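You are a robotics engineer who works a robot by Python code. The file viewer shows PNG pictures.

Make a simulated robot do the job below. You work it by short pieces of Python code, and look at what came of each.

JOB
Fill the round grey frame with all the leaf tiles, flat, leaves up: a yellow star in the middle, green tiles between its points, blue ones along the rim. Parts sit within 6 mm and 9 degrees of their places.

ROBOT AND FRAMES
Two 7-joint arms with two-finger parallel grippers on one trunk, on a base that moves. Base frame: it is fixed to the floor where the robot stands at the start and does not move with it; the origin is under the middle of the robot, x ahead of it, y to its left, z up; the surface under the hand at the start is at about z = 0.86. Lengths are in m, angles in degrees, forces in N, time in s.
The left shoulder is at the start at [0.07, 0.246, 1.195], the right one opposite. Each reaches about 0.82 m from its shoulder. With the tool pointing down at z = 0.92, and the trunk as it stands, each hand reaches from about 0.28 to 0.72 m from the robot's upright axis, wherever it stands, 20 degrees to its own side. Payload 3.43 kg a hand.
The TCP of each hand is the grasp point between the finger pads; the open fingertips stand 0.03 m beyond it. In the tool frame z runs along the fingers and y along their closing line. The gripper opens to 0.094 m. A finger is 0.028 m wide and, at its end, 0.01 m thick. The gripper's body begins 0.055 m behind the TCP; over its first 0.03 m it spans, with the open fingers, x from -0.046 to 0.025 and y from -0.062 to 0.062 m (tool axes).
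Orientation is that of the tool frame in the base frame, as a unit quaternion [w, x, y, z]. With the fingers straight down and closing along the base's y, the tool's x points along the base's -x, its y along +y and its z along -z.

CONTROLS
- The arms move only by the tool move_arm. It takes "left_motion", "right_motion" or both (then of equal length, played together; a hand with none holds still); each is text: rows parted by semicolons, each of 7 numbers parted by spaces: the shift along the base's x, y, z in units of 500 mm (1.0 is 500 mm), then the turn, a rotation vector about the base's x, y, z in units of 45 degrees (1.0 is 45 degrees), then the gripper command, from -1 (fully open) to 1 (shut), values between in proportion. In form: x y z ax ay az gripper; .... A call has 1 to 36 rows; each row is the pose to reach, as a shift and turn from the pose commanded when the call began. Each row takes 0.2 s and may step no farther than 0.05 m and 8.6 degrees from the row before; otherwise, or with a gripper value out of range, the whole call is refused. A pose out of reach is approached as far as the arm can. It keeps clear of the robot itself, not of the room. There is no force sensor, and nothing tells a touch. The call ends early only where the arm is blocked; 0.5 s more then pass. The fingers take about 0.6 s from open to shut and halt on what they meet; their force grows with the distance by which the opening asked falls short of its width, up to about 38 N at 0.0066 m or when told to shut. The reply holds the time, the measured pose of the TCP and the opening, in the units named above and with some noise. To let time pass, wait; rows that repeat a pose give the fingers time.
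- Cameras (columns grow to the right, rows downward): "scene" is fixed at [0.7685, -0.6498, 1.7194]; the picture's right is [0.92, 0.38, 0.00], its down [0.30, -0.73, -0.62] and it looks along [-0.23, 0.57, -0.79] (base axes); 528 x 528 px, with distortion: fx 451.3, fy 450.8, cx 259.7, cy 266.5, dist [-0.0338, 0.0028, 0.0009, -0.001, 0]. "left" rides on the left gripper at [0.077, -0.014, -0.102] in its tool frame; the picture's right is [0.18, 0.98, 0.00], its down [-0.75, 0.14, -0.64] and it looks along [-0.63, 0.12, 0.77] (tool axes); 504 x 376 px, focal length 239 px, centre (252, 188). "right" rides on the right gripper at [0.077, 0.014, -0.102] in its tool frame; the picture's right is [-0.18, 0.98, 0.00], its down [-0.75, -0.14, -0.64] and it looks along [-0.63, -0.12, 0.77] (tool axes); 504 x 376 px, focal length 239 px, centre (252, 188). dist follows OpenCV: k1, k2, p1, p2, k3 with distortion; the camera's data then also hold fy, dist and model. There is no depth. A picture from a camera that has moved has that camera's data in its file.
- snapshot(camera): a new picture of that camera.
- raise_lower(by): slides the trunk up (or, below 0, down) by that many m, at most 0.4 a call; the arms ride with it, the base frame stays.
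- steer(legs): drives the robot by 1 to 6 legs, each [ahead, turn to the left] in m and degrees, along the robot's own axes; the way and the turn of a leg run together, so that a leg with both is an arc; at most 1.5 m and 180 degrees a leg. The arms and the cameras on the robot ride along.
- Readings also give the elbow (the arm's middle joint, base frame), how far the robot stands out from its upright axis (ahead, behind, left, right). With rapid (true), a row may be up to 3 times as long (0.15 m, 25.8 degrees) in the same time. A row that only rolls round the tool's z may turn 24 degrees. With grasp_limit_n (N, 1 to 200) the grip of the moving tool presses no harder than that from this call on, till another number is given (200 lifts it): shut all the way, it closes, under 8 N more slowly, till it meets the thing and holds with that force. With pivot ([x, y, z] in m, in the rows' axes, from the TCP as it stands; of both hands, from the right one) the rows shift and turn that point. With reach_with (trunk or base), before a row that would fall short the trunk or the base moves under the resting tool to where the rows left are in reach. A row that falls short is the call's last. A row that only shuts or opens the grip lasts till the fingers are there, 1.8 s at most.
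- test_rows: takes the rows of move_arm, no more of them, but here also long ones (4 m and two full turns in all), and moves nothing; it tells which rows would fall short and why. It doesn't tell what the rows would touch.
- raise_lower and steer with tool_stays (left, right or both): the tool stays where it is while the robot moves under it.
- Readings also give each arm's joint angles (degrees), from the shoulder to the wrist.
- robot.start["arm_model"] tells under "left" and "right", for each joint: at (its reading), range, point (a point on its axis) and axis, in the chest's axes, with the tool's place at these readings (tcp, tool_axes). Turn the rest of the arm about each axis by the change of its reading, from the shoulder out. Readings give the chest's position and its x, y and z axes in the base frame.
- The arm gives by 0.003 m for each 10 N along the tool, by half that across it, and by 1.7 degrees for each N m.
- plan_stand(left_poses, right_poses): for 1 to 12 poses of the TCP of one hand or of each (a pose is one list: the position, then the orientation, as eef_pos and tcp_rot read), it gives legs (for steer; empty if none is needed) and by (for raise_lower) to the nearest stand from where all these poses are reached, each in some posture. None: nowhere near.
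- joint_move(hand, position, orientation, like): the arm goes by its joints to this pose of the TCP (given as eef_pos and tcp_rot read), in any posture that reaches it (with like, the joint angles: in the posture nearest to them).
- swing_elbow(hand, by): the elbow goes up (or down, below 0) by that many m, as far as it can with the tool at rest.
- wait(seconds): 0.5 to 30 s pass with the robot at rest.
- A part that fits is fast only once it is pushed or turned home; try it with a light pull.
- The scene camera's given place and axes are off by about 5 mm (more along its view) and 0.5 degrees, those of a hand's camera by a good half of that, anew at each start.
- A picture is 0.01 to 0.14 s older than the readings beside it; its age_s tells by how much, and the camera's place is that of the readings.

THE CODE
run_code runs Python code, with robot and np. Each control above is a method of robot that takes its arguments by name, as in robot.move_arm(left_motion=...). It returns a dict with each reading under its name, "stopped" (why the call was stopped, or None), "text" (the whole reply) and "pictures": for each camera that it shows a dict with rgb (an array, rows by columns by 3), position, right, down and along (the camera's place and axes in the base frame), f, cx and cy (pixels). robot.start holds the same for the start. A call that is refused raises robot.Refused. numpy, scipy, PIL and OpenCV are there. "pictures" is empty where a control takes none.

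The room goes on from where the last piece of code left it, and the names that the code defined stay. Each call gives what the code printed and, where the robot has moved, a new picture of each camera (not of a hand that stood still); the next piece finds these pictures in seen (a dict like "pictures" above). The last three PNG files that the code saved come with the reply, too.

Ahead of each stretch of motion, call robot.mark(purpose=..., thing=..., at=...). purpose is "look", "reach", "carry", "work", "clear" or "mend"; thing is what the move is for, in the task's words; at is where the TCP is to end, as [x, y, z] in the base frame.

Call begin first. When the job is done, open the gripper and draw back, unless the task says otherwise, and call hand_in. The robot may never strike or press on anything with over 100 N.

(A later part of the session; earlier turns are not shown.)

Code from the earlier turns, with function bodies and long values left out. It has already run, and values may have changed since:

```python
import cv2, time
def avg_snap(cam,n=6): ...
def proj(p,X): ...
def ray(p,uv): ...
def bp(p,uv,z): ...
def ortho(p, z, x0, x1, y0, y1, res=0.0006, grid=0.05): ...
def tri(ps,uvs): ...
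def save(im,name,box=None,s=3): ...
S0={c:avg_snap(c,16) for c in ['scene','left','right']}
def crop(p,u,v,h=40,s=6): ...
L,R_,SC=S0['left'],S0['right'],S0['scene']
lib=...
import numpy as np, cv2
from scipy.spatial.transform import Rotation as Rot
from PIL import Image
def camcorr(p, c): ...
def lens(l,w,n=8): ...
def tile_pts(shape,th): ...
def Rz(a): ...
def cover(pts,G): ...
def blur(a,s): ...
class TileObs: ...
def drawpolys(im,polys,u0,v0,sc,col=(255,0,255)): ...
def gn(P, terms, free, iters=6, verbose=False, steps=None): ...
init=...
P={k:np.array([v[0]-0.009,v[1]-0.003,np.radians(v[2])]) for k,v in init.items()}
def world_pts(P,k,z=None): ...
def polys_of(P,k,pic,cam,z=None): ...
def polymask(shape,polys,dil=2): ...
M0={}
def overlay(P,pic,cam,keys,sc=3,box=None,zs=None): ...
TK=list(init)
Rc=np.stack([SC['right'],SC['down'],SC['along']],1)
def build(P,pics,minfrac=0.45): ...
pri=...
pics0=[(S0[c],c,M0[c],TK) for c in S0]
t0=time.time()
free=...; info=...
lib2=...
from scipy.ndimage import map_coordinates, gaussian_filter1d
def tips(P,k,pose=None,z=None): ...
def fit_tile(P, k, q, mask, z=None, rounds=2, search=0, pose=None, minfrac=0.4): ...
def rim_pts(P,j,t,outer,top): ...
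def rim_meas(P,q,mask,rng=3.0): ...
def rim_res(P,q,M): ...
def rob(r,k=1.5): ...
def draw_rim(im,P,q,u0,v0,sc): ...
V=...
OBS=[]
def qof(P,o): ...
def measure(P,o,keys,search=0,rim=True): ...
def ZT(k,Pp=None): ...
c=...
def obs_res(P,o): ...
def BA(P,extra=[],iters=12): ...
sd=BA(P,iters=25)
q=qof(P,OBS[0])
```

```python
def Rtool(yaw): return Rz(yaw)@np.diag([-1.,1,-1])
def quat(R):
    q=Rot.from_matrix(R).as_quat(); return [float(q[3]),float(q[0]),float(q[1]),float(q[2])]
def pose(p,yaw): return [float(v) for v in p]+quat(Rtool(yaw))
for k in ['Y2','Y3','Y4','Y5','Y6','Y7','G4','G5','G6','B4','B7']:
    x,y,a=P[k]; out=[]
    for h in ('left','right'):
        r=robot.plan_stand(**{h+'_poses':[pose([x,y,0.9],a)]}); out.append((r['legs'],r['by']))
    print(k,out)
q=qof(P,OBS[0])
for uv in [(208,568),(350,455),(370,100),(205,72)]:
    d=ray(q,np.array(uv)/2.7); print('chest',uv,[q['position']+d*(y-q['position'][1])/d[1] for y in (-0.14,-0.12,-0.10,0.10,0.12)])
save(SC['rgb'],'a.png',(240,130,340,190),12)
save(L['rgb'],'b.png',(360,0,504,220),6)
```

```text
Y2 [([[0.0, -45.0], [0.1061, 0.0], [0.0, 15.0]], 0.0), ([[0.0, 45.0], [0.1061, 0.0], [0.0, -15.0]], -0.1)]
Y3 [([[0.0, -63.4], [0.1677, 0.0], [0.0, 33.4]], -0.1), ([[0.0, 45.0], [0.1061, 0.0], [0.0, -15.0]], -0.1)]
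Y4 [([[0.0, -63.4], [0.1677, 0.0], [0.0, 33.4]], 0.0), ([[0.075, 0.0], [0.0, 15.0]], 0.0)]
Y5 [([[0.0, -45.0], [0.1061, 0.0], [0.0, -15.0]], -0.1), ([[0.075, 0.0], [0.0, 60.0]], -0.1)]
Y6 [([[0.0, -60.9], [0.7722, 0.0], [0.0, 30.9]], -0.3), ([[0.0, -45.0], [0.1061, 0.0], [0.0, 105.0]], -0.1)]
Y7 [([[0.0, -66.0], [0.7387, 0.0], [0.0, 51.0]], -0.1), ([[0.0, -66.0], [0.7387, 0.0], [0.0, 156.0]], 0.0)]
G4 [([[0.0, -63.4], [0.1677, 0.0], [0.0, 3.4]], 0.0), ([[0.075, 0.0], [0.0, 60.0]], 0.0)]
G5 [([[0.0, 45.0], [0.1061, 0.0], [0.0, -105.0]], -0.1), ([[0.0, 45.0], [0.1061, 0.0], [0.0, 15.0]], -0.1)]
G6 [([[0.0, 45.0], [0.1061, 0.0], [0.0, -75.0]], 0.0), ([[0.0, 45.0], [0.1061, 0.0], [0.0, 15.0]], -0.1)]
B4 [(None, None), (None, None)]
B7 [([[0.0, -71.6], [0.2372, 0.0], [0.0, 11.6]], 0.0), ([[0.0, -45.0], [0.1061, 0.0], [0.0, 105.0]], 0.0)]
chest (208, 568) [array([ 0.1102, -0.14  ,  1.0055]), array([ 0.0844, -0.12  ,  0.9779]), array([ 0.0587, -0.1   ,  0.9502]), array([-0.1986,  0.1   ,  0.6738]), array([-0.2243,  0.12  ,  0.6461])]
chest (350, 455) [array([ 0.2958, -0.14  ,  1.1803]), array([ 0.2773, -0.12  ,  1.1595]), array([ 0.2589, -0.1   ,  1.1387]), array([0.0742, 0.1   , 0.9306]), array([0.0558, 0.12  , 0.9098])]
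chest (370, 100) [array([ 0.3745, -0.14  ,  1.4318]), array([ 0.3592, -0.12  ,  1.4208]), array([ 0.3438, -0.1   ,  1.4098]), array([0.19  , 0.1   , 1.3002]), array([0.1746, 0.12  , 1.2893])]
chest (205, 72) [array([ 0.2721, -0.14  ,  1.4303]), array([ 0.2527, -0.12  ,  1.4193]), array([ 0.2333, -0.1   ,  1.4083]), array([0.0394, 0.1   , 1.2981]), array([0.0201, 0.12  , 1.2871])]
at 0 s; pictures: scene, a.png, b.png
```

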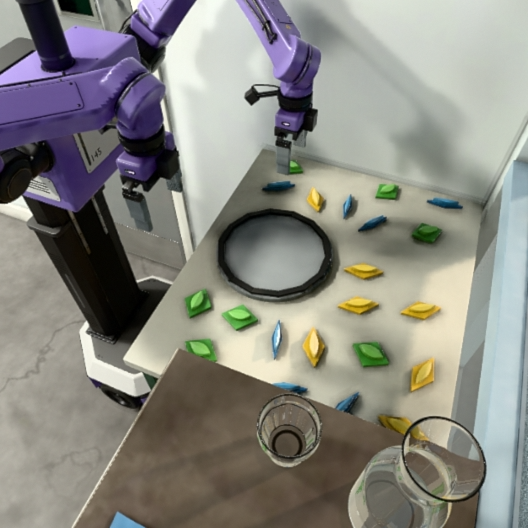

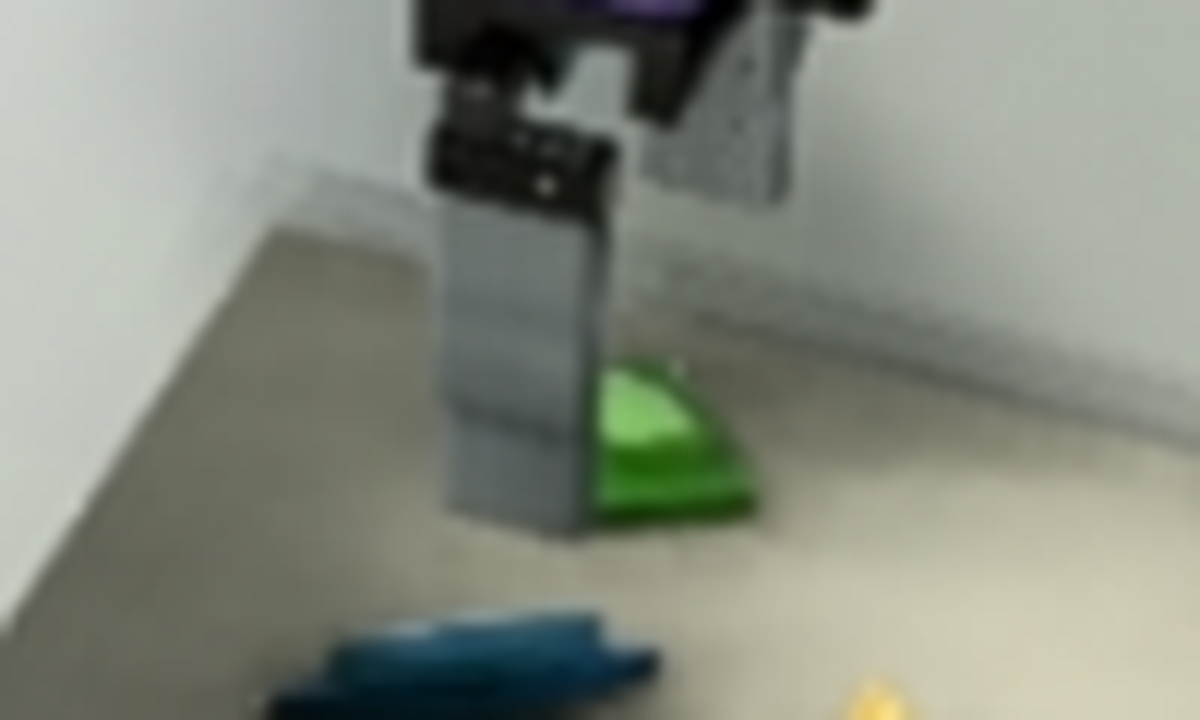

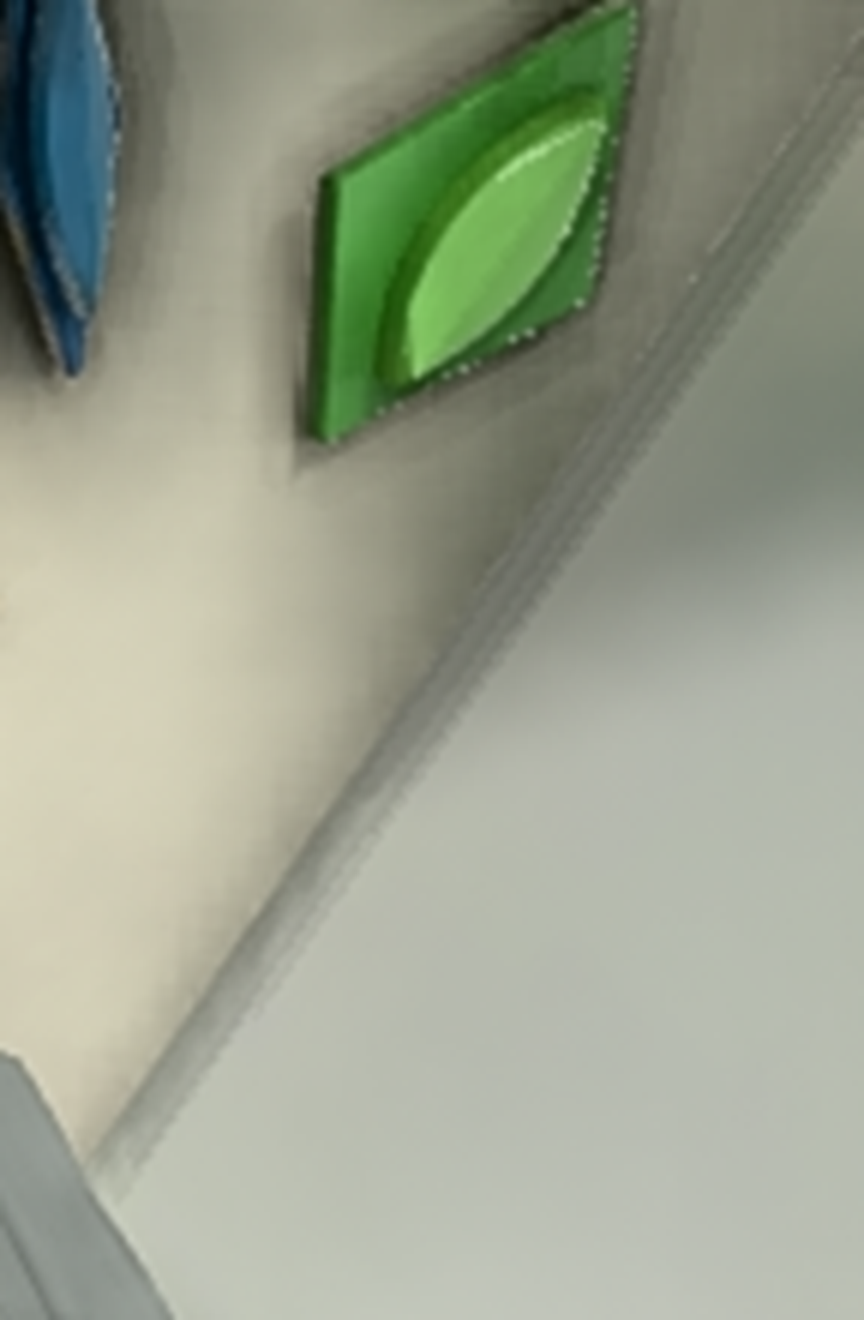

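```python
for x in (0.70,0.74,0.78,0.82,0.88):
    r=robot.plan_stand(left_poses=[pose([x,0.2,0.98],0)],right_poses=[pose([x,-0.2,0.98],0)]); print(x,r['legs'],r['by'])
AM=robot.start['arm_model']
def fk(h,qd):
    m=AM[h]; R=np.eye(3); t=np.zeros(3); pts=[]; axs=[]
    for i in range(7):
        p=np.array(m['point'][i]); a=np.array(m['axis'][i]); a=a/np.linalg.norm(a)
        pts.append(R@p+t); axs.append(R@a)
        Ri=Rot.from_rotvec(a*np.radians(qd[i]-m['at'][i])).as_matrix()
        t=t+R@(p-Ri@p); R=R@Ri
    return R@np.array(m['tcp'])+t, R@np.array(m['tool_axes']).T, np.array(pts), np.array(axs)
for h in AM:
    ds=[]
    for e in (2,10,20,30,40,60,90,120,144):
        qd=list(AM[h]['at']); qd[3]=e; _,_,pts,_=fk(h,qd); ds.append((e,round(np.linalg.norm(pts[5]-pts[1]),3)))
    print(h,ds)
    print(fk(h,[0,0,0,0,0,0,0]))
def rows_text(rows): return '; '.join(' '.join('%.5f'%v for v in r) for r in rows)
ST={h:(np.array(robot.start[h+'_eef_pos']),0.0) for h in ('left','right')}
def test_pose(h,p,yaw):
    p0,y0=ST[h]; r=robot.test_rows(**{h+'_motion':rows_text([[*((np.array(p)-p0)/0.5),0,0,(yaw-y0)/45,-1]])}); return r['text']
for h,s in (('right',-1),('left',1)):
  for x in (0.30,0.26,0.22,0.18):
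    for yaw in (-90,0,90):
        print(h,x,yaw,test_pose(h,[x,0.02,0.915],yaw)[:170])
```

```text
0.7 [[0.075, 0.0]] 0.0
0.74 None None
0.78 None None
0.82 None None
0.88 None None
left [(2, np.float64(0.625)), (10, np.float64(0.627)), (20, np.float64(0.625)), (30, np.float64(0.618)), (40, np.float64(0.607)), (60, np.float64(0.57)), (90, np.float64(0.484)), (120, np.float64(0.365)), (144, np.float64(0.253))]
(array([ 0.0699,  0.2462, -0.8139]), array([[-1.    ,  0.0001,  0.0002],
       [ 0.0001,  1.    , -0.0002],
       [-0.0002, -0.0002, -1.    ]]), array([[ 0.0698,  0.1771,  0.0001],
       [ 0.0698,  0.2463,  0.0001],
       [ 0.0698,  0.2464, -0.0868],
       [ 0.0401,  0.2463, -0.2895],
       [ 0.0697,  0.2464, -0.3965],
       [ 0.0698,  0.2463, -0.6239],
       [ 0.0698,  0.2463, -0.6789]]), array([[ 0.    , -1.    ,  0.0001],
       [ 1.    , -0.0001,  0.0002],
       [-0.0002,  0.0001,  1.    ],
       [ 0.0001,  1.    , -0.0001],
       [-0.0003,  0.0001,  1.    ],
       [-0.0002, -0.8658,  0.5003],
       [-0.0002,  0.0002,  1.    ]]))
right [(2, np.float64(0.625)), (10, np.float64(0.627)), (20, np.float64(0.625)), (30, np.float64(0.618)), (40, np.float64(0.607)), (60, np.float64(0.571)), (90, np.float64(0.484)), (120, np.float64(0.366)), (144, np.float64(0.253))]
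(array([ 0.07  , -0.2464, -0.814 ]), array([[-1.    ,  0.0003,  0.0003],
       [ 0.0003,  1.    , -0.    ],
       [-0.0003, -0.    , -1.    ]]), array([[ 0.0698, -0.177 ,  0.0001],
       [ 0.0698, -0.2462,  0.0001],
       [ 0.0698, -0.2463, -0.0868],
       [ 0.0402, -0.2463, -0.2895],
       [ 0.0698, -0.2462, -0.3966],
       [ 0.0699, -0.2463, -0.624 ],
       [ 0.07  , -0.2463, -0.679 ]]), array([[ 0.    , -1.    ,  0.0001],
       [-1.    ,  0.    , -0.0001],
       [ 0.0002, -0.0001, -1.    ],
       [ 0.0001,  1.    , -0.0001],
       [ 0.0003, -0.    , -1.    ],
       [ 0.    , -0.8659, -0.5002],
       [ 0.0003, -0.    , -1.    ]]))
right 0.3 -90 right hand would fall short: row 1 (row 1: the arm would meet the robot's body; short by 0.021 m and 5.0 degrees; another posture of the arm reaches the last pose; with r
right 0.3 0 every row is in reach
right 0.3 90 every row is in reach
right 0.26 -90 right hand would fall short: row 1 (row 1: the arm would meet the robot's body; short by 0.03 m and 8.0 degrees; another posture of the arm reaches the last pose; with re
right 0.26 0 every row is in reach
right 0.26 90 every row is in reach
right 0.22 -90 right hand would fall short: row 1 (row 1: the arm would meet the robot's body; short by 0.036 m and 9.0 degrees; another posture of the arm reaches the last pose; with r
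right 0.22 0 right hand would fall short: row 1 (row 1: the arm would meet the robot's body; short by 0.042 m and 0.0 degrees; the last pose is in reach with the trunk moved by 0.05 m
right 0.22 90 every row is in reach
right 0.18 -90 right hand would fall short: row 1 (row 1: the arm would meet the robot's body; short by 0.045 m and 10.0 degrees; another posture of the arm reaches the last pose; with 
right 0.18 0 right hand would fall short: row 1 (row 1: the arm would meet the robot's body; short by 0.114 m and 0.0 degrees; the last pose is in reach with the trunk moved by 0.05 m
right 0.18 90 every row is in reach
left 0.3 -90 every row is in reach
left 0.3 0 every row is in reach
left 0.3 90 every row is in reach
left 0.26 -90 every row is in reach
left 0.26 0 every row is in reach
left 0.26 90 left hand would fall short: row 1 (row 1: the arm would meet the robot's body; short by 0.02 m and 5.0 degrees; another posture of the arm reaches the last pose; with rea
left 0.22 -90 every row is in reach
left 0.22 0 left hand would fall short: row 1 (row 1: the arm would meet the robot's body; short by 0.03 m and 0.0 degrees; the last pose is in reach with the trunk moved by 0.05 m; 
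left 0.22 90 left hand would fall short: row 1 (row 1: the arm would meet the robot's body; short by 0.033 m and 8.0 degrees; another posture of the arm reaches the last pose; with re
left 0.18 -90 every row is in reach
left 0.18 0 left hand would fall short: row 1 (row 1: the arm would meet the robot's body; short by 0.07 m and 0.0 degrees; the last pose is in reach with the trunk moved by 0.05 m; 
left 0.18 90 left hand would fall short: row 1 (row 1: the arm would meet the robot's body; short by 0.06 m and 13.0 degrees; another posture of the arm reaches the last pose; with re
at 0 s; pictures: scene
```

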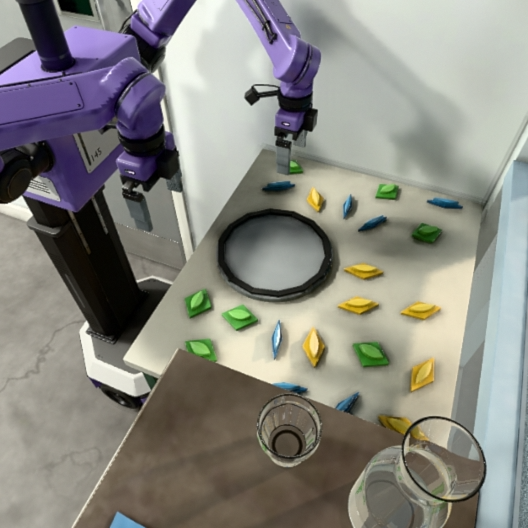

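```python
lib3 = r'''
def g_of(w): return float(np.clip(1-2*w/0.094,-1,1))
def R_of(q): return Rot.from_quat([q[1],q[2],q[3],q[0]]).as_matrix()
def yaw_of(R): return np.degrees(np.arctan2(-R[1,0]-R[0,1],-R[0,0]+R[1,1]))
def spline(wps,r=0.04):
    wps=[np.array(w,float) for w in wps]; w2=[wps[0]]
    for w in wps[1:]:
        if np.linalg.norm(w-w2[-1])>1e-6: w2.append(w)
    wps=w2
    if len(wps)==1: return np.array([wps[0],wps[0]+1e-7])
    pts=[wps[0]]
    for i in range(1,len(wps)-1):
        a,b,c=wps[i-1:i+2]; la,lc=np.linalg.norm(b-a),np.linalg.norm(c-b)
        ra=min(r,la*(0.7 if i==1 else 0.5)); rc=min(r,lc*(0.7 if i==len(wps)-2 else 0.5))
        p0=b+(a-b)/la*ra; p2=b+(c-b)/lc*rc
        for t in np.linspace(0,1,15): pts.append((1-t)**2*p0+2*t*(1-t)*b+t*t*p2)
    pts.append(wps[-1]); pts=np.array(pts)
    s=np.r_[0,np.cumsum(np.linalg.norm(np.diff(pts,axis=0),axis=1))]; u=np.linspace(0,s[-1],400)
    return np.stack([np.interp(u,s,pts[:,i]) for i in range(3)],1)
def plan(h,wps,yaw=None,g=None,vmax=0.046,acc=0.018,turn=(0,1),gturn=(0,1),r=0.05,wmax=8.3,start=None,lean=None):
    # gives absolute rows: x,y,z,yaw,g,lean(3)
    c=CMD[h] if start is None else start; pts=spline([c['p']]+list(wps),r); n=len(pts)
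    yaw=c['yaw'] if yaw is None else yaw; g=c['g'] if g is None else g
    l0=np.array(c.get('lean',np.zeros(3))); l1=l0 if lean is None else np.array(lean,float)
    s=np.r_[0,np.cumsum(np.linalg.norm(np.diff(pts,axis=0),axis=1))]; u=s/s[-1]
    def rng(t):
        a,b=t
        if isinstance(a,str): a=float(a)/s[-1]
        if isinstance(b,str): b=1-float(b)/s[-1]
        a=min(a,0.45); b=max(b,a+0.1)
        return np.clip((u-a)/(b-a),0,1)
    f=rng(turn); Y=c['yaw']+(yaw-c['yaw'])*f; Gp=c['g']+(g-c['g'])*rng(gturn); Le=l0+(l1-l0)*f[:,None]
    ds=np.diff(s); dy=np.hypot(np.abs(np.diff(Y)),np.linalg.norm(np.diff(Le,axis=0),axis=1))
    v=np.minimum(vmax,wmax*ds/np.maximum(dy,1e-9)); sm=(s[1:]+s[:-1])/2
    v=np.minimum(v,np.sqrt(2*acc*np.minimum(sm,s[-1]-sm))+0.001)
    for i in range(1,len(v)): v[i]=min(v[i],np.sqrt(v[i-1]**2+2*acc*ds[i]))
    for i in range(len(v)-2,-1,-1): v[i]=min(v[i],np.sqrt(v[i+1]**2+2*acc*ds[i]))
    T=np.r_[0,np.cumsum(ds/v)]; N=max(1,int(np.ceil(T[-1]))); tt=np.linspace(0,T[-1],N+1)[1:]
    A=np.c_[pts,Y,Gp,Le]
    return np.stack([np.interp(tt,T,A[:,i]) for i in range(8)],1)
def Rcmd(yaw,lean): return Rot.from_rotvec(np.radians(lean)).as_matrix()@Rtool(np.radians(yaw))
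def to_text(h,rows,start=None):
    c=CMD[h] if start is None else start; out=[]; R0=Rcmd(c['yaw'],c['lean']); prev=np.zeros(3)
    for r in rows:
        rv=Rot.from_matrix(Rcmd(r[3],r[5:8])@R0.T).as_rotvec(); a=np.linalg.norm(rv)
        if a>1e-6:
            alt=rv*(1-2*np.pi/a)
            if np.linalg.norm(alt-prev)<np.linalg.norm(rv-prev): rv=alt
        prev=rv
        out.append([*((r[:3]-c['p'])/0.5),*(np.degrees(rv)/45),r[4]])
    return rows_text(out)
def state(r): return dict(p=np.array(r[:3]),yaw=float(r[3]),g=float(r[4]),lean=np.array(r[5:8]))
def test(h,rows):
    idx=np.unique(np.round(np.linspace(0,len(rows)-1,min(36,len(rows)))).astype(int))
    return robot.test_rows(**{h+'_motion':to_text(h,rows[idx])})['text']
LOG=[]
def run(left=None,right=None,quiet=False,**kw):
    global LAST
    mv={h:np.array(r) for h,r in (('left',left),('right',right)) if r is not None}
    N=max(len(r) for r in mv.values())
    mv={h:np.vstack([r]+[r[-1:]]*(N-len(r))) for h,r in mv.items()}
    for i in range(0,N,36):
        res=robot.move_arm(**{h+'_motion':to_text(h,r[i:i+36]) for h,r in mv.items()},**kw); LAST=res
        for h,r in mv.items(): CMD[h]=state(r[i:i+36][-1])
        LOG.append((res['time_s'],{h:dict(CMD[h]) for h in CMD},{k:v for k,v in res.items() if k not in('pictures','text')}))
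        if res['stopped']: print(res['text']); raise RuntimeError('stopped: %s'%res['stopped'])
    if not quiet:
        for h in mv: report(h)
    return res
def report(h):
    res=LAST; R=R_of(res[h+'_tcp_rot']); e=np.degrees(Rot.from_matrix(R@Rcmd(CMD[h]['yaw'],CMD[h]['lean']).T).as_rotvec())
    print(h,'t',res['time_s'],'pos',res[h+'_eef_pos'],'err mm',np.round((np.array(res[h+'_eef_pos'])-CMD[h]['p'])*1e3,1),'deg',np.round(e,2),'w',res[h+'_grip_width'],'\n   q',res[h+'_joint angles'],'elbow',res[h+'_elbow'],'out',res['stands out'],'chest',res['chest position'])
'''
open('lib3.py','w').write(lib3); exec(lib3)
CMD={h:dict(p=np.array(robot.start[h+'_eef_pos']),yaw=0.0,g=-1.0,lean=np.zeros(3)) for h in ('left','right')}
rows=plan('right',[[0.30,-0.15,0.97]],yaw=10,g=g_of(0.06))
print(rows[:,:5]); t=test('right',rows); print(t)
if t.startswith('every'):
    robot.mark(purpose='look',thing='room for the base under the table',at=[0.30,-0.15,0.97])
    res=run(right=rows); print(res['text'])
    pr=avg_snap('right',8); save(255*(pr['rgb']/255)**0.7,'a.png',None,3)
```

```text
[[ 0.3748 -0.1887  1.1806  0.4389 -0.9683]
 [ 0.3663 -0.1843  1.1567  1.5256 -0.8896]
 [ 0.3531 -0.1775  1.1197  3.2066 -0.768 ]
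 [ 0.3391 -0.1702  1.0801  5.     -0.6383]
 [ 0.3251 -0.163   1.0406  6.7934 -0.5086]
 [ 0.3119 -0.1562  1.0036  8.4744 -0.387 ]
 [ 0.3034 -0.1518  0.9797  9.5611 -0.3083]
 [ 0.3    -0.15    0.97   10.     -0.2766]]
every row is in reach
right t 2.6 pos [0.3013, -0.1509, 0.9691] err mm [ 1.3 -0.9 -0.9] deg [-0.02  0.23 -0.02] w 0.0601 
   q [131.8, 45.2, 44.0, 143.7, -63.0, -70.5, 94.2] elbow [0.2446, -0.4384, 1.3254] out [0.573, 0.272, 0.369, 0.514] chest [0.0001, -0.0005, 1.1949]
time_s: 2.6
left_eef_pos: [0.5138, 0.1199, 1.1119]
left_tcp_rot: [0.0, 0.001, 1.0, 0.0]
left_grip_width: 0.094
left_joint angles: [145.6, 13.3, 33.4, 93.1, -9.1, -77.7, 58.8]
left_elbow: [0.2508, 0.2955, 1.414]
right_eef_pos: [0.3013, -0.1509, 0.9691]
right_tcp_rot: [-0.002, -0.087, 0.996, 0.0]
right_grip_width: 0.0601
right_joint angles: [131.8, 45.2, 44.0, 143.7, -63.0, -70.5, 94.2]
right_elbow: [0.2446, -0.4384, 1.3254]
right joints allow a turn about the tool's z of: [0.0, 0.0]
trunk travel left (down, up): [-0.775, 0.065]
robot x, y, heading: [-0.0002, -0.0017, 0.0]
stands out: [0.573, 0.272, 0.369, 0.514]
chest position: [0.0001, -0.0005, 1.1949]
chest axes: [[1.0, 0.0, -0.0002], [0.0, 1.0, 0.0], [0.0002, 0.0, 1.0]]
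at 3 s; pictures: scene, right, a.png
```

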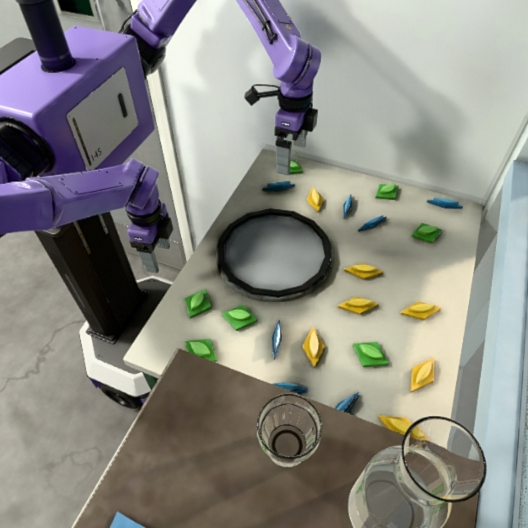

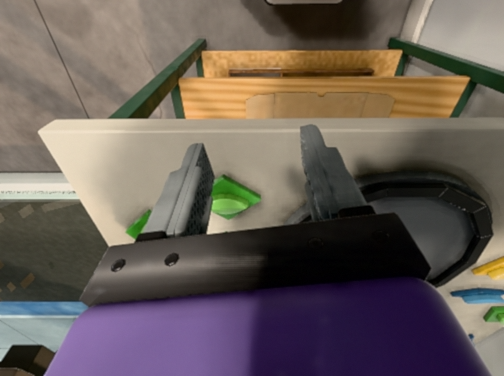

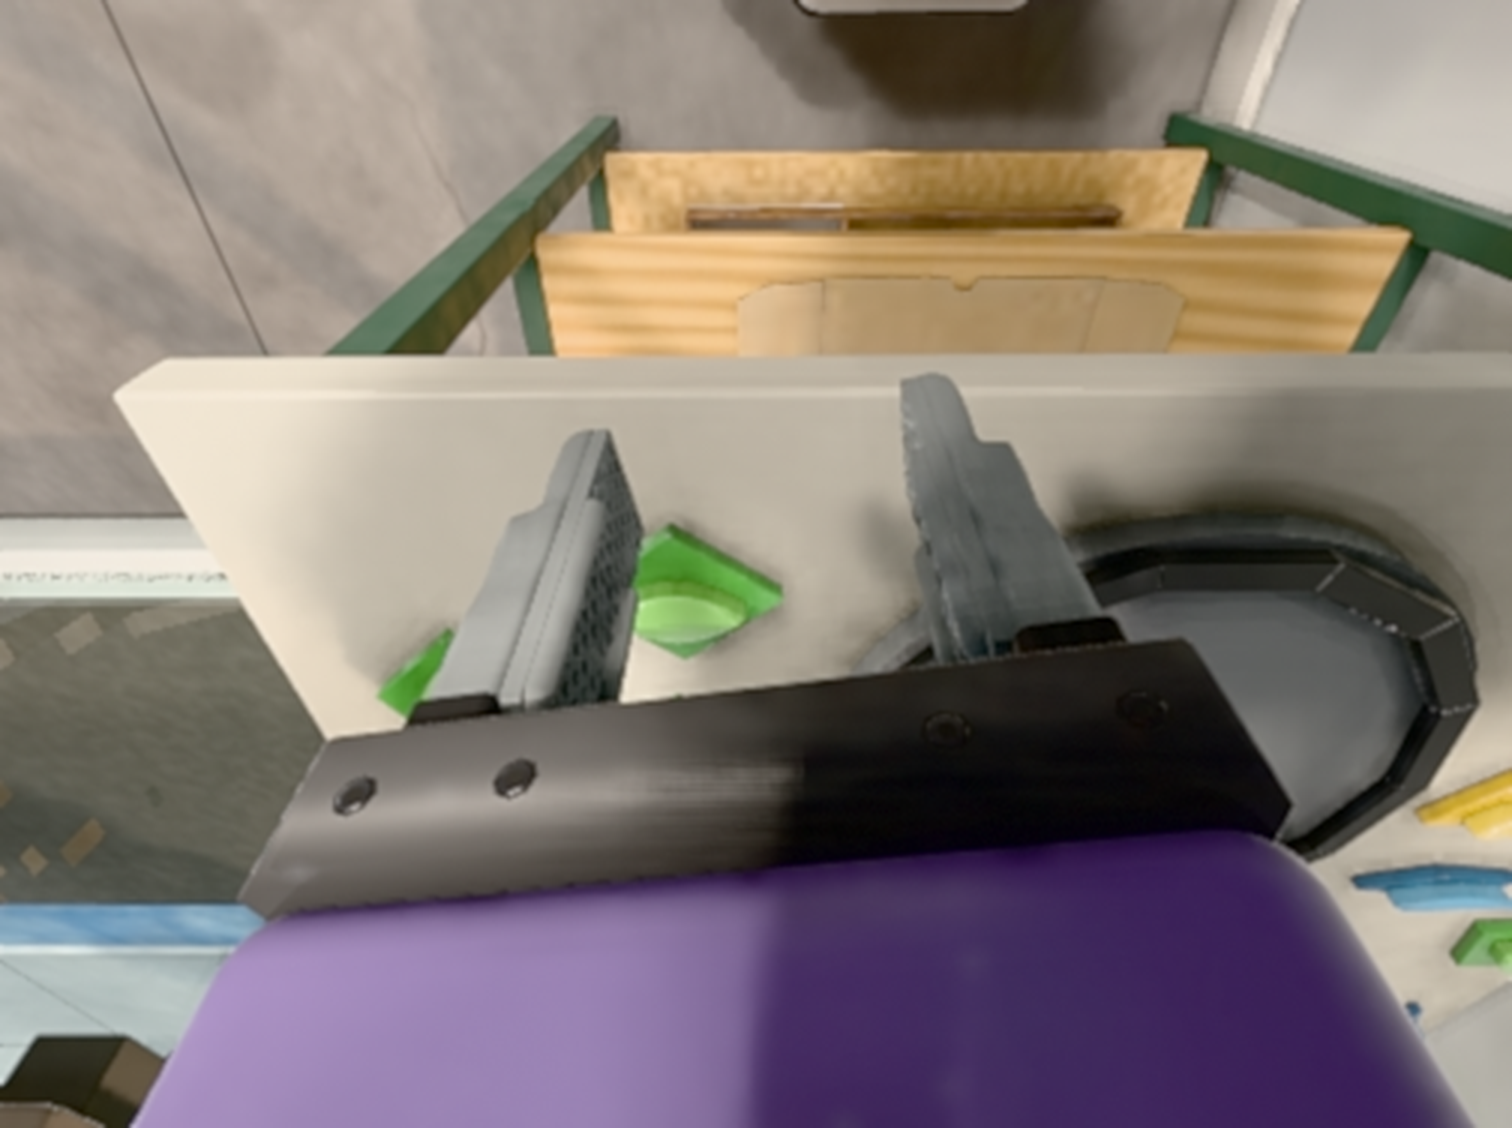

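```python
PR1=pr; q=camcorr(pr,P['c_right']); print(q['position'])
U=lambda a:np.array(a,float)/3-0.33
print('leg feet',bp(q,U([(597,116),(617,117),(620,140),(1172,113),(1195,114),(1165,140)]),0))
def onplane(q,uv,ax,val):
    d=ray(q,np.array(uv,float)); return q['position']+d*((val-q['position'][ax])/d[...,ax])[...,None]
for x in (0.38,0.40): print('shelves',x,onplane(q,U([(606,153),(1208,149),(537,235),(1412,228)]),0,x))
for z in (0.05,0.1,0.2,0.25): print('base front',z,bp(q,U([(800,5),(815,14),(1010,11),(1027,2)]),z))
print('wall foot',bp(q,U([(1237,0),(1200,105)]),0))
for y in (0.40,0.41,0.42,0.43): print('baseboard top',y,onplane(q,U([(1300,0),(1250,122)]),1,y))
print('far wall foot',bp(q,U([(0,516),(180,516)]),0))
print('table front',bp(q,U([(116,397),(800,390),(1500,388)]),0.859), onplane(q,U([(165,360)]),0,0.335))
qs=qof(P,OBS[0]); s1=avg_snap('scene',4)
for z in (0.95,0.975,1.0,1.025): print('chest bottom',z,bp(qs,np.array([(77,211),(153,131)],float),z))
print('counter',bp(qs,np.array([(178,349),(403,428),(72,527)],float),1.045))
print('glass foot',bp(qs,np.array([(287,444)],float),1.05),'rim',[bp(qs,np.array([(290,426),(258,426),(321,426)],float),z) for z in (1.14,1.16,1.18)])
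print('jug foot',bp(qs,np.array([(393,510)],float),1.05),'rim',[bp(qs,np.array([(444,458),(403,458),(485,458)],float),z) for z in (1.24,1.28,1.32)])
save(255*(s1['rgb']/255)**0.7,'a.png',(0,0,340,420),3.5)
```

```text
[ 0.2252 -0.1488  1.0722]
leg feet [[ 0.3674 -0.3533  0.    ]
 [ 0.3686 -0.3279  0.    ]
 [ 0.3943 -0.3274  0.    ]
 [ 0.3692  0.3803  0.    ]
 [ 0.3705  0.41    0.    ]
 [ 0.3993  0.382   0.    ]]
shelves 0.38 [[ 0.38   -0.3163  0.1692]
 [ 0.38    0.3462  0.1739]
 [ 0.38   -0.3176  0.4886]
 [ 0.38    0.3496  0.4877]]
shelves 0.4 [[ 0.4    -0.3379  0.0526]
 [ 0.4     0.4102  0.0578]
 [ 0.4    -0.3394  0.4132]
 [ 0.4     0.414   0.4121]]
base front 0.05 [[ 0.2558 -0.0999  0.05  ]
 [ 0.2639 -0.0827  0.05  ]
 [ 0.2628  0.1372  0.05  ]
 [ 0.2549  0.1545  0.05  ]]
base front 0.1 [[ 0.2543 -0.1023  0.1   ]
 [ 0.2621 -0.0859  0.1   ]
 [ 0.2609  0.1232  0.1   ]
 [ 0.2535  0.1397  0.1   ]]
base front 0.2 [[ 0.2513 -0.1071  0.2   ]
 [ 0.2583 -0.0924  0.2   ]
 [ 0.2573  0.0952  0.2   ]
 [ 0.2506  0.11    0.2   ]]
base front 0.25 [[ 0.2498 -0.1095  0.25  ]
 [ 0.2564 -0.0956  0.25  ]
 [ 0.2554  0.0812  0.25  ]
 [ 0.2491  0.0952  0.25  ]]
wall foot [[0.2562 0.4156 0.    ]
 [0.3608 0.4126 0.    ]]
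baseboard top 0.4 [[0.2523 0.4    0.1506]
 [0.3593 0.4    0.1424]]
baseboard top 0.41 [[0.2528 0.41   0.1338]
 [0.3618 0.41   0.1254]]
baseboard top 0.42 [[0.2533 0.42   0.117 ]
 [0.3642 0.42   0.1085]]
baseboard top 0.43 [[0.2538 0.43   0.1002]
 [0.3666 0.43   0.0915]]
far wall foot [[ 0.9866 -1.5416  0.    ]
 [ 0.989  -1.2117  0.    ]]
table front [[ 0.3299 -0.3563  0.859 ]
 [ 0.3291 -0.1356  0.859 ]
 [ 0.33    0.0888  0.859 ]] [[ 0.335  -0.3688  0.8187]]
chest bottom 0.95 [[ 0.0598 -0.1017  0.95  ]
 [ 0.0621  0.2486  0.95  ]]
chest bottom 0.975 [[ 0.083  -0.1197  0.975 ]
 [ 0.0852  0.2191  0.975 ]]
chest bottom 1.0 [[ 0.1062 -0.1377  1.    ]
 [ 0.1084  0.1896  1.    ]]
chest bottom 1.025 [[ 0.1294 -0.1557  1.025 ]
 [ 0.1315  0.1601  1.025 ]]
counter [[ 0.5036 -0.375   1.045 ]
 [ 0.8741 -0.3647  1.045 ]
 [ 0.501  -0.6587  1.045 ]]
glass foot [[ 0.7238 -0.4522  1.05  ]] rim [array([[ 0.7255, -0.4568,  1.14  ],
       [ 0.6879, -0.4721,  1.14  ],
       [ 0.7618, -0.442 ,  1.14  ]]), array([[ 0.7269, -0.4636,  1.16  ],
       [ 0.6907, -0.4784,  1.16  ],
       [ 0.762 , -0.4493,  1.16  ]]), array([[ 0.7284, -0.4704,  1.18  ],
       [ 0.6935, -0.4846,  1.18  ],
       [ 0.7622, -0.4566,  1.18  ]])]
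jug foot [[ 0.8835 -0.4799  1.05  ]] rim [array([[ 0.8876, -0.4631,  1.24  ],
       [ 0.8492, -0.4785,  1.24  ],
       [ 0.9264, -0.4477,  1.24  ]]), array([[ 0.8775, -0.479 ,  1.28  ],
       [ 0.8422, -0.4931,  1.28  ],
       [ 0.9129, -0.465 ,  1.28  ]]), array([[ 0.8673, -0.495 ,  1.32  ],
       [ 0.8353, -0.5077,  1.32  ],
       [ 0.8994, -0.4822,  1.32  ]])]
at 3 s; pictures: a.png
```

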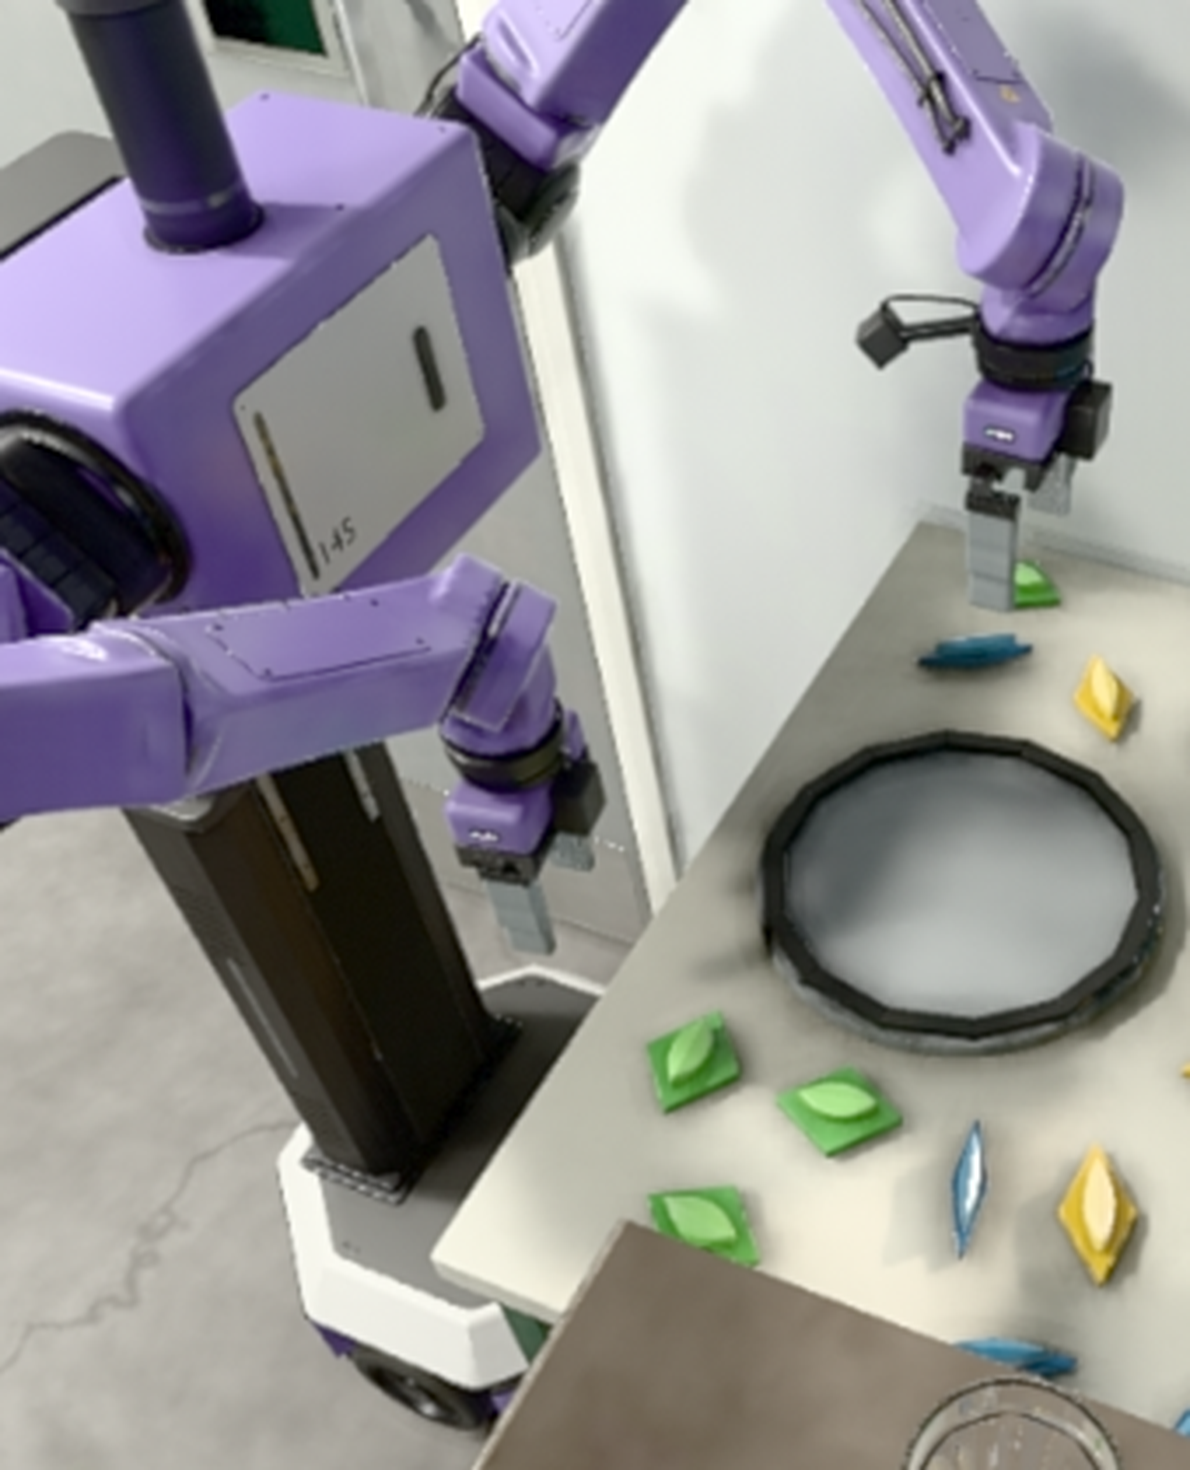

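```python
lib4 = r'''
def Rcmd(yaw,lean): return Rz(np.radians(yaw))@Rot.from_rotvec(np.radians(lean)).as_matrix()@np.diag([-1.,1,-1])
_AM={h:(np.array(AM[h]['point']),np.array(AM[h]['axis'])/np.linalg.norm(AM[h]['axis'],axis=1)[:,None],np.array(AM[h]['at']),np.array(AM[h]['tcp']),np.array(AM[h]['tool_axes']).T,np.array(AM[h]['range'])) for h in AM}
def _rod(a,t):
    K=np.array([[0,-a[2],a[1]],[a[2],0,-a[0]],[-a[1],a[0],0]]); return np.eye(3)+np.sin(t)*K+(1-np.cos(t))*K@K
def fk(h,qd):
    pt,ax,at,tcp,Rt,_=_AM[h]; R=np.eye(3); t=np.zeros(3); pts=np.zeros((7,3)); axs=np.zeros((7,3))
    for i in range(7):
        pts[i]=R@pt[i]+t; axs[i]=R@ax[i]; Ri=_rod(ax[i],np.radians(qd[i]-at[i])); t=t+R@(pt[i]-Ri@pt[i]); R=R@Ri
    return R@tcp+t,R@Rt,pts,axs
def ik(h,q,p,R,W=None,it=30):
    q=np.array(q,float); lim=_AM[h][5]; W=np.ones(7) if W is None else np.array(W,float)
    for i in range(it):
        pp,RR,pts,axs=fk(h,q); e=np.r_[p-pp,0.3*Rot.from_matrix(R@RR.T).as_rotvec()]
        if np.linalg.norm(e)<5e-5: break
        J=np.vstack([np.cross(axs,pp-pts).T,0.3*axs.T]); w=W.copy()
        for k in range(3):
            d=np.degrees(w*(J.T@np.linalg.solve((J*w)@J.T+1e-5*np.eye(6),e)))
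            bad=((q>=lim[:,1]-1e-6)&(d>0))|((q<=lim[:,0]+1e-6)&(d<0))
            if not (bad&(w>0)).any(): break
            w[bad]=0
        m=np.abs(d).max()
        q=np.clip(q+d*min(1,8/max(m,1e-9)),lim[:,0],lim[:,1])
    return q,np.linalg.norm(e)
def to_chest(B,p,R):
    Rb=Rz(np.radians(B[3])); return Rb.T@(np.array(p)-B[:3]),Rb.T@R
def to_world(B,p): return np.array(p)@Rz(np.radians(B[3])).T+B[:3]
def sim(h,q,rows,B,start=None,sub=3,W=None):
    c=CMD[h] if start is None else start; prev=np.r_[c['p'],c['yaw'],c['g'],c['lean']]; Q=[];E=[];err=[]
    for r in rows:
        for s in range(1,sub+1):
            x=prev+(r-prev)*s/sub; q,e=ik(h,q,*to_chest(B,x[:3],Rcmd(x[3],x[5:8])),W=W)
        prev=r; Q.append(q); err.append(e); E.append(to_world(B,fk(h,q)[2][3]))
    return np.array(Q),np.array(E),np.array(err)
def base_now(res=None):
    res=LAST if res is None else res; ax=np.array(res['chest axes']); return np.r_[res['chest position'],np.degrees(np.arctan2(ax[0][1],ax[0][0]))]
'''
open('lib4.py','w').write(lib4); exec(lib4)
B0=base_now(); st=dict(p=np.array(robot.start['right_eef_pos']),yaw=0.,g=-1.,lean=np.zeros(3))
Q,E,er=sim('right',robot.start['right_joint angles'],rows,B0,start=st); print(np.round(Q,1),E[-1],er.max()); print(LAST['right_joint angles'],LAST['right_elbow'])
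def swivel(h,q):
    _,_,pts,_=fk(h,q); s,e,w=pts[1],pts[3],pts[5]; n=(w-s)/np.linalg.norm(w-s); up=np.array([0,0,1.])-n*n[2]; up/=np.linalg.norm(up); lf=np.cross(up,n); d=e-s
    return np.degrees(np.arctan2(d@lf,d@up))
print(swivel('right',robot.start['right_joint angles']),swivel('right',LAST['right_joint angles']),swivel('right',Q[-1]),swivel('left',LAST['left_joint angles']))
```

```text
[[162.   46.6  44.2 122.  -15.1 -99.6  83.1]
 [160.5  47.6  44.  126.  -19.2 -95.6  83. ]
 [157.5  48.5  43.5 131.5 -26.  -89.4  83.2]
 [153.5  48.2  42.6 136.4 -34.  -82.6  83.9]
 [148.7  46.7  41.4 140.3 -43.1 -75.5  85.3]
 [143.3  43.8  40.2 142.9 -52.6 -68.9  87.8]
 [139.5  41.3  39.3 143.9 -59.3 -64.7  90.2]
 [133.5  43.8  42.5 144.  -63.  -68.4  93.7]] [ 0.2467 -0.4325  1.3327] 0.0007707423010406029
[131.8, 45.2, 44.0, 143.7, -63.0, -70.5, 94.2] [0.2446, -0.4384, 1.3254]
-54.75437512427554 -60.00650007047584 -58.149767009806936 28.833106549765205
at 3 s; pictures: none, as the robot has not moved
```

```python
def ik_sw(h,q,p,R,sw):
    q,e=ik(h,q,p,R,it=80); lim=_AM[h][5]
    for i in range(80):
        d=sw-swivel(h,q)
        if abs(d)<0.3: break
        pp,RR,pts,axs=fk(h,q); J=np.vstack([np.cross(axs,pp-pts).T,axs.T]); n=np.linalg.svd(J)[2][-1]
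        g=(swivel(h,q+n*0.5)-swivel(h,q))/0.5
        q2,e2=ik(h,np.clip(q+n*np.clip(d/g,-4,4),lim[:,0],lim[:,1]),p,R)
        if abs(sw-swivel(h,q2))>=abs(d)-1e-3: break
        q,e=q2,e2
    return q,e
SNOM=0.055
def slot(c,i,Pp=None,S=None):
    Pp=P if Pp is None else Pp; S=SNOM if S is None else S; x,y,a=Pp['F']; a=a+PH*np.pi/7+i*2*np.pi/7; c1,c2,c3=np.cos(np.pi/7*np.array([1,2,3]))
    if c=='Y': r=S*c1; ang=a
    if c=='G': a+=np.pi/7; r=S*(1+c2); ang=a+np.pi/2
    if c=='B': r=S*(2*c1+c3); ang=a+np.pi/2
    return np.array([x+r*np.cos(a),y+r*np.sin(a),(ang+np.pi/2)%np.pi-np.pi/2])
PH=0
for c in 'YGB':
    for i in range(7): s=slot(c,i); print(c,i,s[:2],round(np.degrees(s[2])),[ (H,round(np.hypot(*(s[:2]-[0.09,0]-Rz(np.radians(H))[:2,:2]@[0.07,sg*0.246])),3)) for H,sg in ((46,-1),(20,-1),(10,-1),(-5,-1),(-48,1))])
qL=np.array(LAST['left_joint angles']); B=base_now()
x,y,a=P['Y1']
for sw in (20,10,0,-10):
    q1,e=ik_sw('left',qL,*to_chest(B,[x,y,0.96],Rcmd(np.degrees(a),np.zeros(3))),sw)
    st=dict(p=np.array([x,y,0.96]),yaw=np.degrees(a),g=0,lean=np.zeros(3)); s=slot('Y',3)
    r1=plan('left',[[x,y,0.899]],start=st); r2=plan('left',[[x,y,0.96],[s[0],s[1],0.96],[s[0],s[1],0.914]],yaw=np.degrees(s[2]),start=state(r1[-1])); r3=plan('left',[[s[0],s[1],0.98],[0.31,0.11,1.0]],yaw=0,start=state(r2[-1]))
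    Q,E,er=sim('left',q1,np.vstack([r1,r2,r3]),B,start=st)
    print(sw,np.round(q1),to_world(B,fk('left',q1)[2][3]),e,'maxy',E[:,1].max(),'end',np.round(Q[-1]),E[-1],er.max(),'slot',np.round(Q[len(r1)+len(r2)-1]))
    print('  interp',np.array([to_world(B,fk('left',qL+(q1-qL)*t)[0]) for t in (.25,.5,.75)]).ravel())
```

```text
Y 0 [0.5701 0.0325] 13 [(46, np.float64(0.297)), (20, np.float64(0.408)), (10, np.float64(0.452)), (-5, np.float64(0.517)), (-48, np.float64(0.263))]
Y 1 [0.5434 0.0662] 64 [(46, np.float64(0.294)), (20, np.float64(0.408)), (10, np.float64(0.452)), (-5, np.float64(0.515)), (-48, np.float64(0.228))]
Y 2 [0.5004 0.0662] -64 [(46, np.float64(0.263)), (20, np.float64(0.378)), (10, np.float64(0.421)), (-5, np.float64(0.481)), (-48, np.float64(0.187))]
Y 3 [0.4735 0.0326] -13 [(46, np.float64(0.22)), (20, np.float64(0.335)), (10, np.float64(0.378)), (-5, np.float64(0.439)), (-48, np.float64(0.173))]
Y 4 [ 0.483  -0.0093] 38 [(46, np.float64(0.201)), (20, np.float64(0.313)), (10, np.float64(0.358)), (-5, np.float64(0.421)), (-48, np.float64(0.204))]
Y 5 [ 0.5217 -0.028 ] 90 [(46, np.float64(0.226)), (20, np.float64(0.334)), (10, np.float64(0.379)), (-5, np.float64(0.444)), (-48, np.float64(0.246))]
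Y 6 [ 0.5605 -0.0094] -39 [(46, np.float64(0.269)), (20, np.float64(0.377)), (10, np.float64(0.421)), (-5, np.float64(0.487)), (-48, np.float64(0.27))]
G 0 [0.5917 0.0771] -52 [(46, np.float64(0.34)), (20, np.float64(0.452)), (10, np.float64(0.496)), (-5, np.float64(0.56)), (-48, np.float64(0.274))]
G 1 [0.5219 0.1108] 0 [(46, np.float64(0.31)), (20, np.float64(0.425)), (10, np.float64(0.468)), (-5, np.float64(0.527)), (-48, np.float64(0.202))]
G 2 [0.4521 0.0773] 51 [(46, np.float64(0.24)), (20, np.float64(0.355)), (10, np.float64(0.396)), (-5, np.float64(0.454)), (-48, np.float64(0.137))]
G 3 [0.4347 0.0018] -77 [(46, np.float64(0.171)), (20, np.float64(0.286)), (10, np.float64(0.329)), (-5, np.float64(0.39)), (-48, np.float64(0.16))]
G 4 [ 0.4829 -0.0589] -26 [(46, np.float64(0.178)), (20, np.float64(0.285)), (10, np.float64(0.329)), (-5, np.float64(0.395)), (-48, np.float64(0.237))]
G 5 [ 0.5604 -0.059 ] 26 [(46, np.float64(0.252)), (20, np.float64(0.353)), (10, np.float64(0.397)), (-5, np.float64(0.464)), (-48, np.float64(0.296))]
G 6 [0.6088 0.0015] 77 [(46, np.float64(0.318)), (20, np.float64(0.424)), (10, np.float64(0.468)), (-5, np.float64(0.534)), (-48, np.float64(0.31))]
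B 0 [0.6304 0.0462] -77 [(46, np.float64(0.356)), (20, np.float64(0.465)), (10, np.float64(0.51)), (-5, np.float64(0.575)), (-48, np.float64(0.318))]
B 1 [0.5702 0.1218] -26 [(46, np.float64(0.352)), (20, np.float64(0.466)), (10, np.float64(0.51)), (-5, np.float64(0.571)), (-48, np.float64(0.251))]
B 2 [0.4736 0.1219] 26 [(46, np.float64(0.289)), (20, np.float64(0.404)), (10, np.float64(0.445)), (-5, np.float64(0.502)), (-48, np.float64(0.154))]
B 3 [0.4133 0.0465] 77 [(46, np.float64(0.193)), (20, np.float64(0.307)), (10, np.float64(0.348)), (-5, np.float64(0.405)), (-48, np.float64(0.115))]
B 4 [ 0.4346 -0.0478] -52 [(46, np.float64(0.14)), (20, np.float64(0.252)), (10, np.float64(0.296)), (-5, np.float64(0.359)), (-48, np.float64(0.197))]
B 5 [ 0.5216 -0.0898] 0 [(46, np.float64(0.208)), (20, np.float64(0.305)), (10, np.float64(0.349)), (-5, np.float64(0.416)), (-48, np.float64(0.286))]
B 6 [ 0.6087 -0.048 ] 51 [(46, np.float64(0.302)), (20, np.float64(0.402)), (10, np.float64(0.446)), (-5, np.float64(0.512)), (-48, np.float64(0.331))]
20 [131.  14.  14.  89. -13. -55. -30.] [0.3017 0.311  1.3586] 2.5058458646597657e-08 maxy 0.31023898034643815 end [170.  -8.  29. 139.  13. -33.  34.] [0.145  0.1913 1.4709] 2.0733203671219395e-05 slot [134. -21.  19.  95.  10. -41.  26.]
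  interp [0.5299 0.1451 1.0749 0.5427 0.174  1.0363 0.5513 0.2063 0.9978]
10 [132.   7.   7.  89.  -0. -52. -39.] [0.3023 0.2779 1.3674] 2.6863153846814147e-05 maxy 0.27746734031022713 end [170.  -8.  29. 139.  13. -33.  34.] [0.145  0.1913 1.4709] 2.3273589857246088e-05 slot [135. -23.  17.  95.  16. -41.  22.]
  interp [0.5268 0.1426 1.0704 0.5383 0.1706 1.0303 0.5479 0.2037 0.9931]
0 [133.  -0.   0.  89.  13. -51. -49.] [0.3023 0.2439 1.3704] 1.2303223355191e-05 maxy 0.243749750728677 end [170.  -8.  29. 139.  13. -33.  34.] [0.145  0.1913 1.4709] 2.3273589857130553e-05 slot [135. -23.  17.  95.  16. -41.  22.]
  interp [0.5222 0.1402 1.0648 0.532  0.1673 1.0226 0.5431 0.2013 0.9872]
-10 [133.  -8.  -6.  89.  28. -52. -57.] [0.3017 0.2108 1.3676] 1.1176576606322114e-07 maxy 0.21246328076185725 end [170.  -8.  29. 139.  13. -33.  34.] [0.145  0.1913 1.4709] 2.3273589857122316e-05 slot [135. -23.  17.  95.  16. -41.  22.]
  interp [0.5167 0.1385 1.0582 0.5243 0.1654 1.0138 0.5372 0.2003 0.9803]
at 3 s; pictures: none, as the robot has not moved
```

```python
x,y,a=P['Y1']; tgt=[x,y,0.955]
q1,e=ik_sw('left',qL,*to_chest(B,tgt,Rcmd(np.degrees(a),np.zeros(3))),13)
robot.mark(purpose='reach',thing='yellow leaf tile',at=[float(x),float(y),0.899])
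LAST=robot.joint_move(hand='left',position=[float(v) for v in tgt],orientation=quat(Rcmd(np.degrees(a),np.zeros(3))),like=[float(v) for v in q1])
CMD['left']=dict(p=np.array(tgt),yaw=float(np.degrees(a)),g=-1.,lean=np.zeros(3)); print(LAST['stopped'],np.round(q1,1)); report('left')
pl=avg_snap('left',8); PL1=pl
def tool_of(res,h): return np.array(res[h+'_eef_pos']),R_of(res[h+'_tcp_rot'])
def camR(p): return np.stack([p['right'],p['down'],p['along']],1)
for res,p,h in ((robot.start,S0['left'],'left'),(LAST,pl,'left'),(robot.start,S0['right'],'right'),(LOG[0][2],PR1,'right')):
    t,R=tool_of(res,h); print(h,R.T@(p['position']-t),(R.T@camR(p)).T.ravel())
q=camcorr(pl,P['c_left']); im=overlay(P,pl,'left',['Y1','B1','B2','G7'],3); draw_rim(im,P,q,0,0,3); Image.fromarray(im).save('a.png')
```

```text
None [131.4   9.3   9.1  88.9  -4.8 -52.2 -36.4]
left t 5.0 pos [0.5551, 0.2417, 0.9549] err mm [-0.4 -0.1 -0.1] deg [-0.04  0.16  0.15] w 0.094 
   q [131.3, 9.2, 9.0, 88.8, -4.4, -52.2, -36.5] elbow [0.3056, 0.2893, 1.3633] out [0.617, 0.272, 0.346, 0.514] chest [-0.0, -0.0004, 1.196]
left [ 0.0775 -0.0155 -0.1019] [ 0.1858  0.9826  0.0009 -0.7537  0.143  -0.6414 -0.6304  0.1184  0.7672]
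left [ 0.0775 -0.0147 -0.1018] [ 0.1846  0.9827  0.0015 -0.7527  0.1424 -0.6427 -0.6318  0.1175  0.7662]
right [ 0.0762  0.0146 -0.1012] [-0.1847  0.9828  0.0005 -0.7529 -0.1411 -0.6428 -0.6317 -0.119   0.766 ]
right [ 0.0761  0.0146 -0.1023] [-0.1832  0.9831  0.0003 -0.7543 -0.1404 -0.6414 -0.6304 -0.1178  0.7673]
at 5 s; pictures: scene, left, a.png
```

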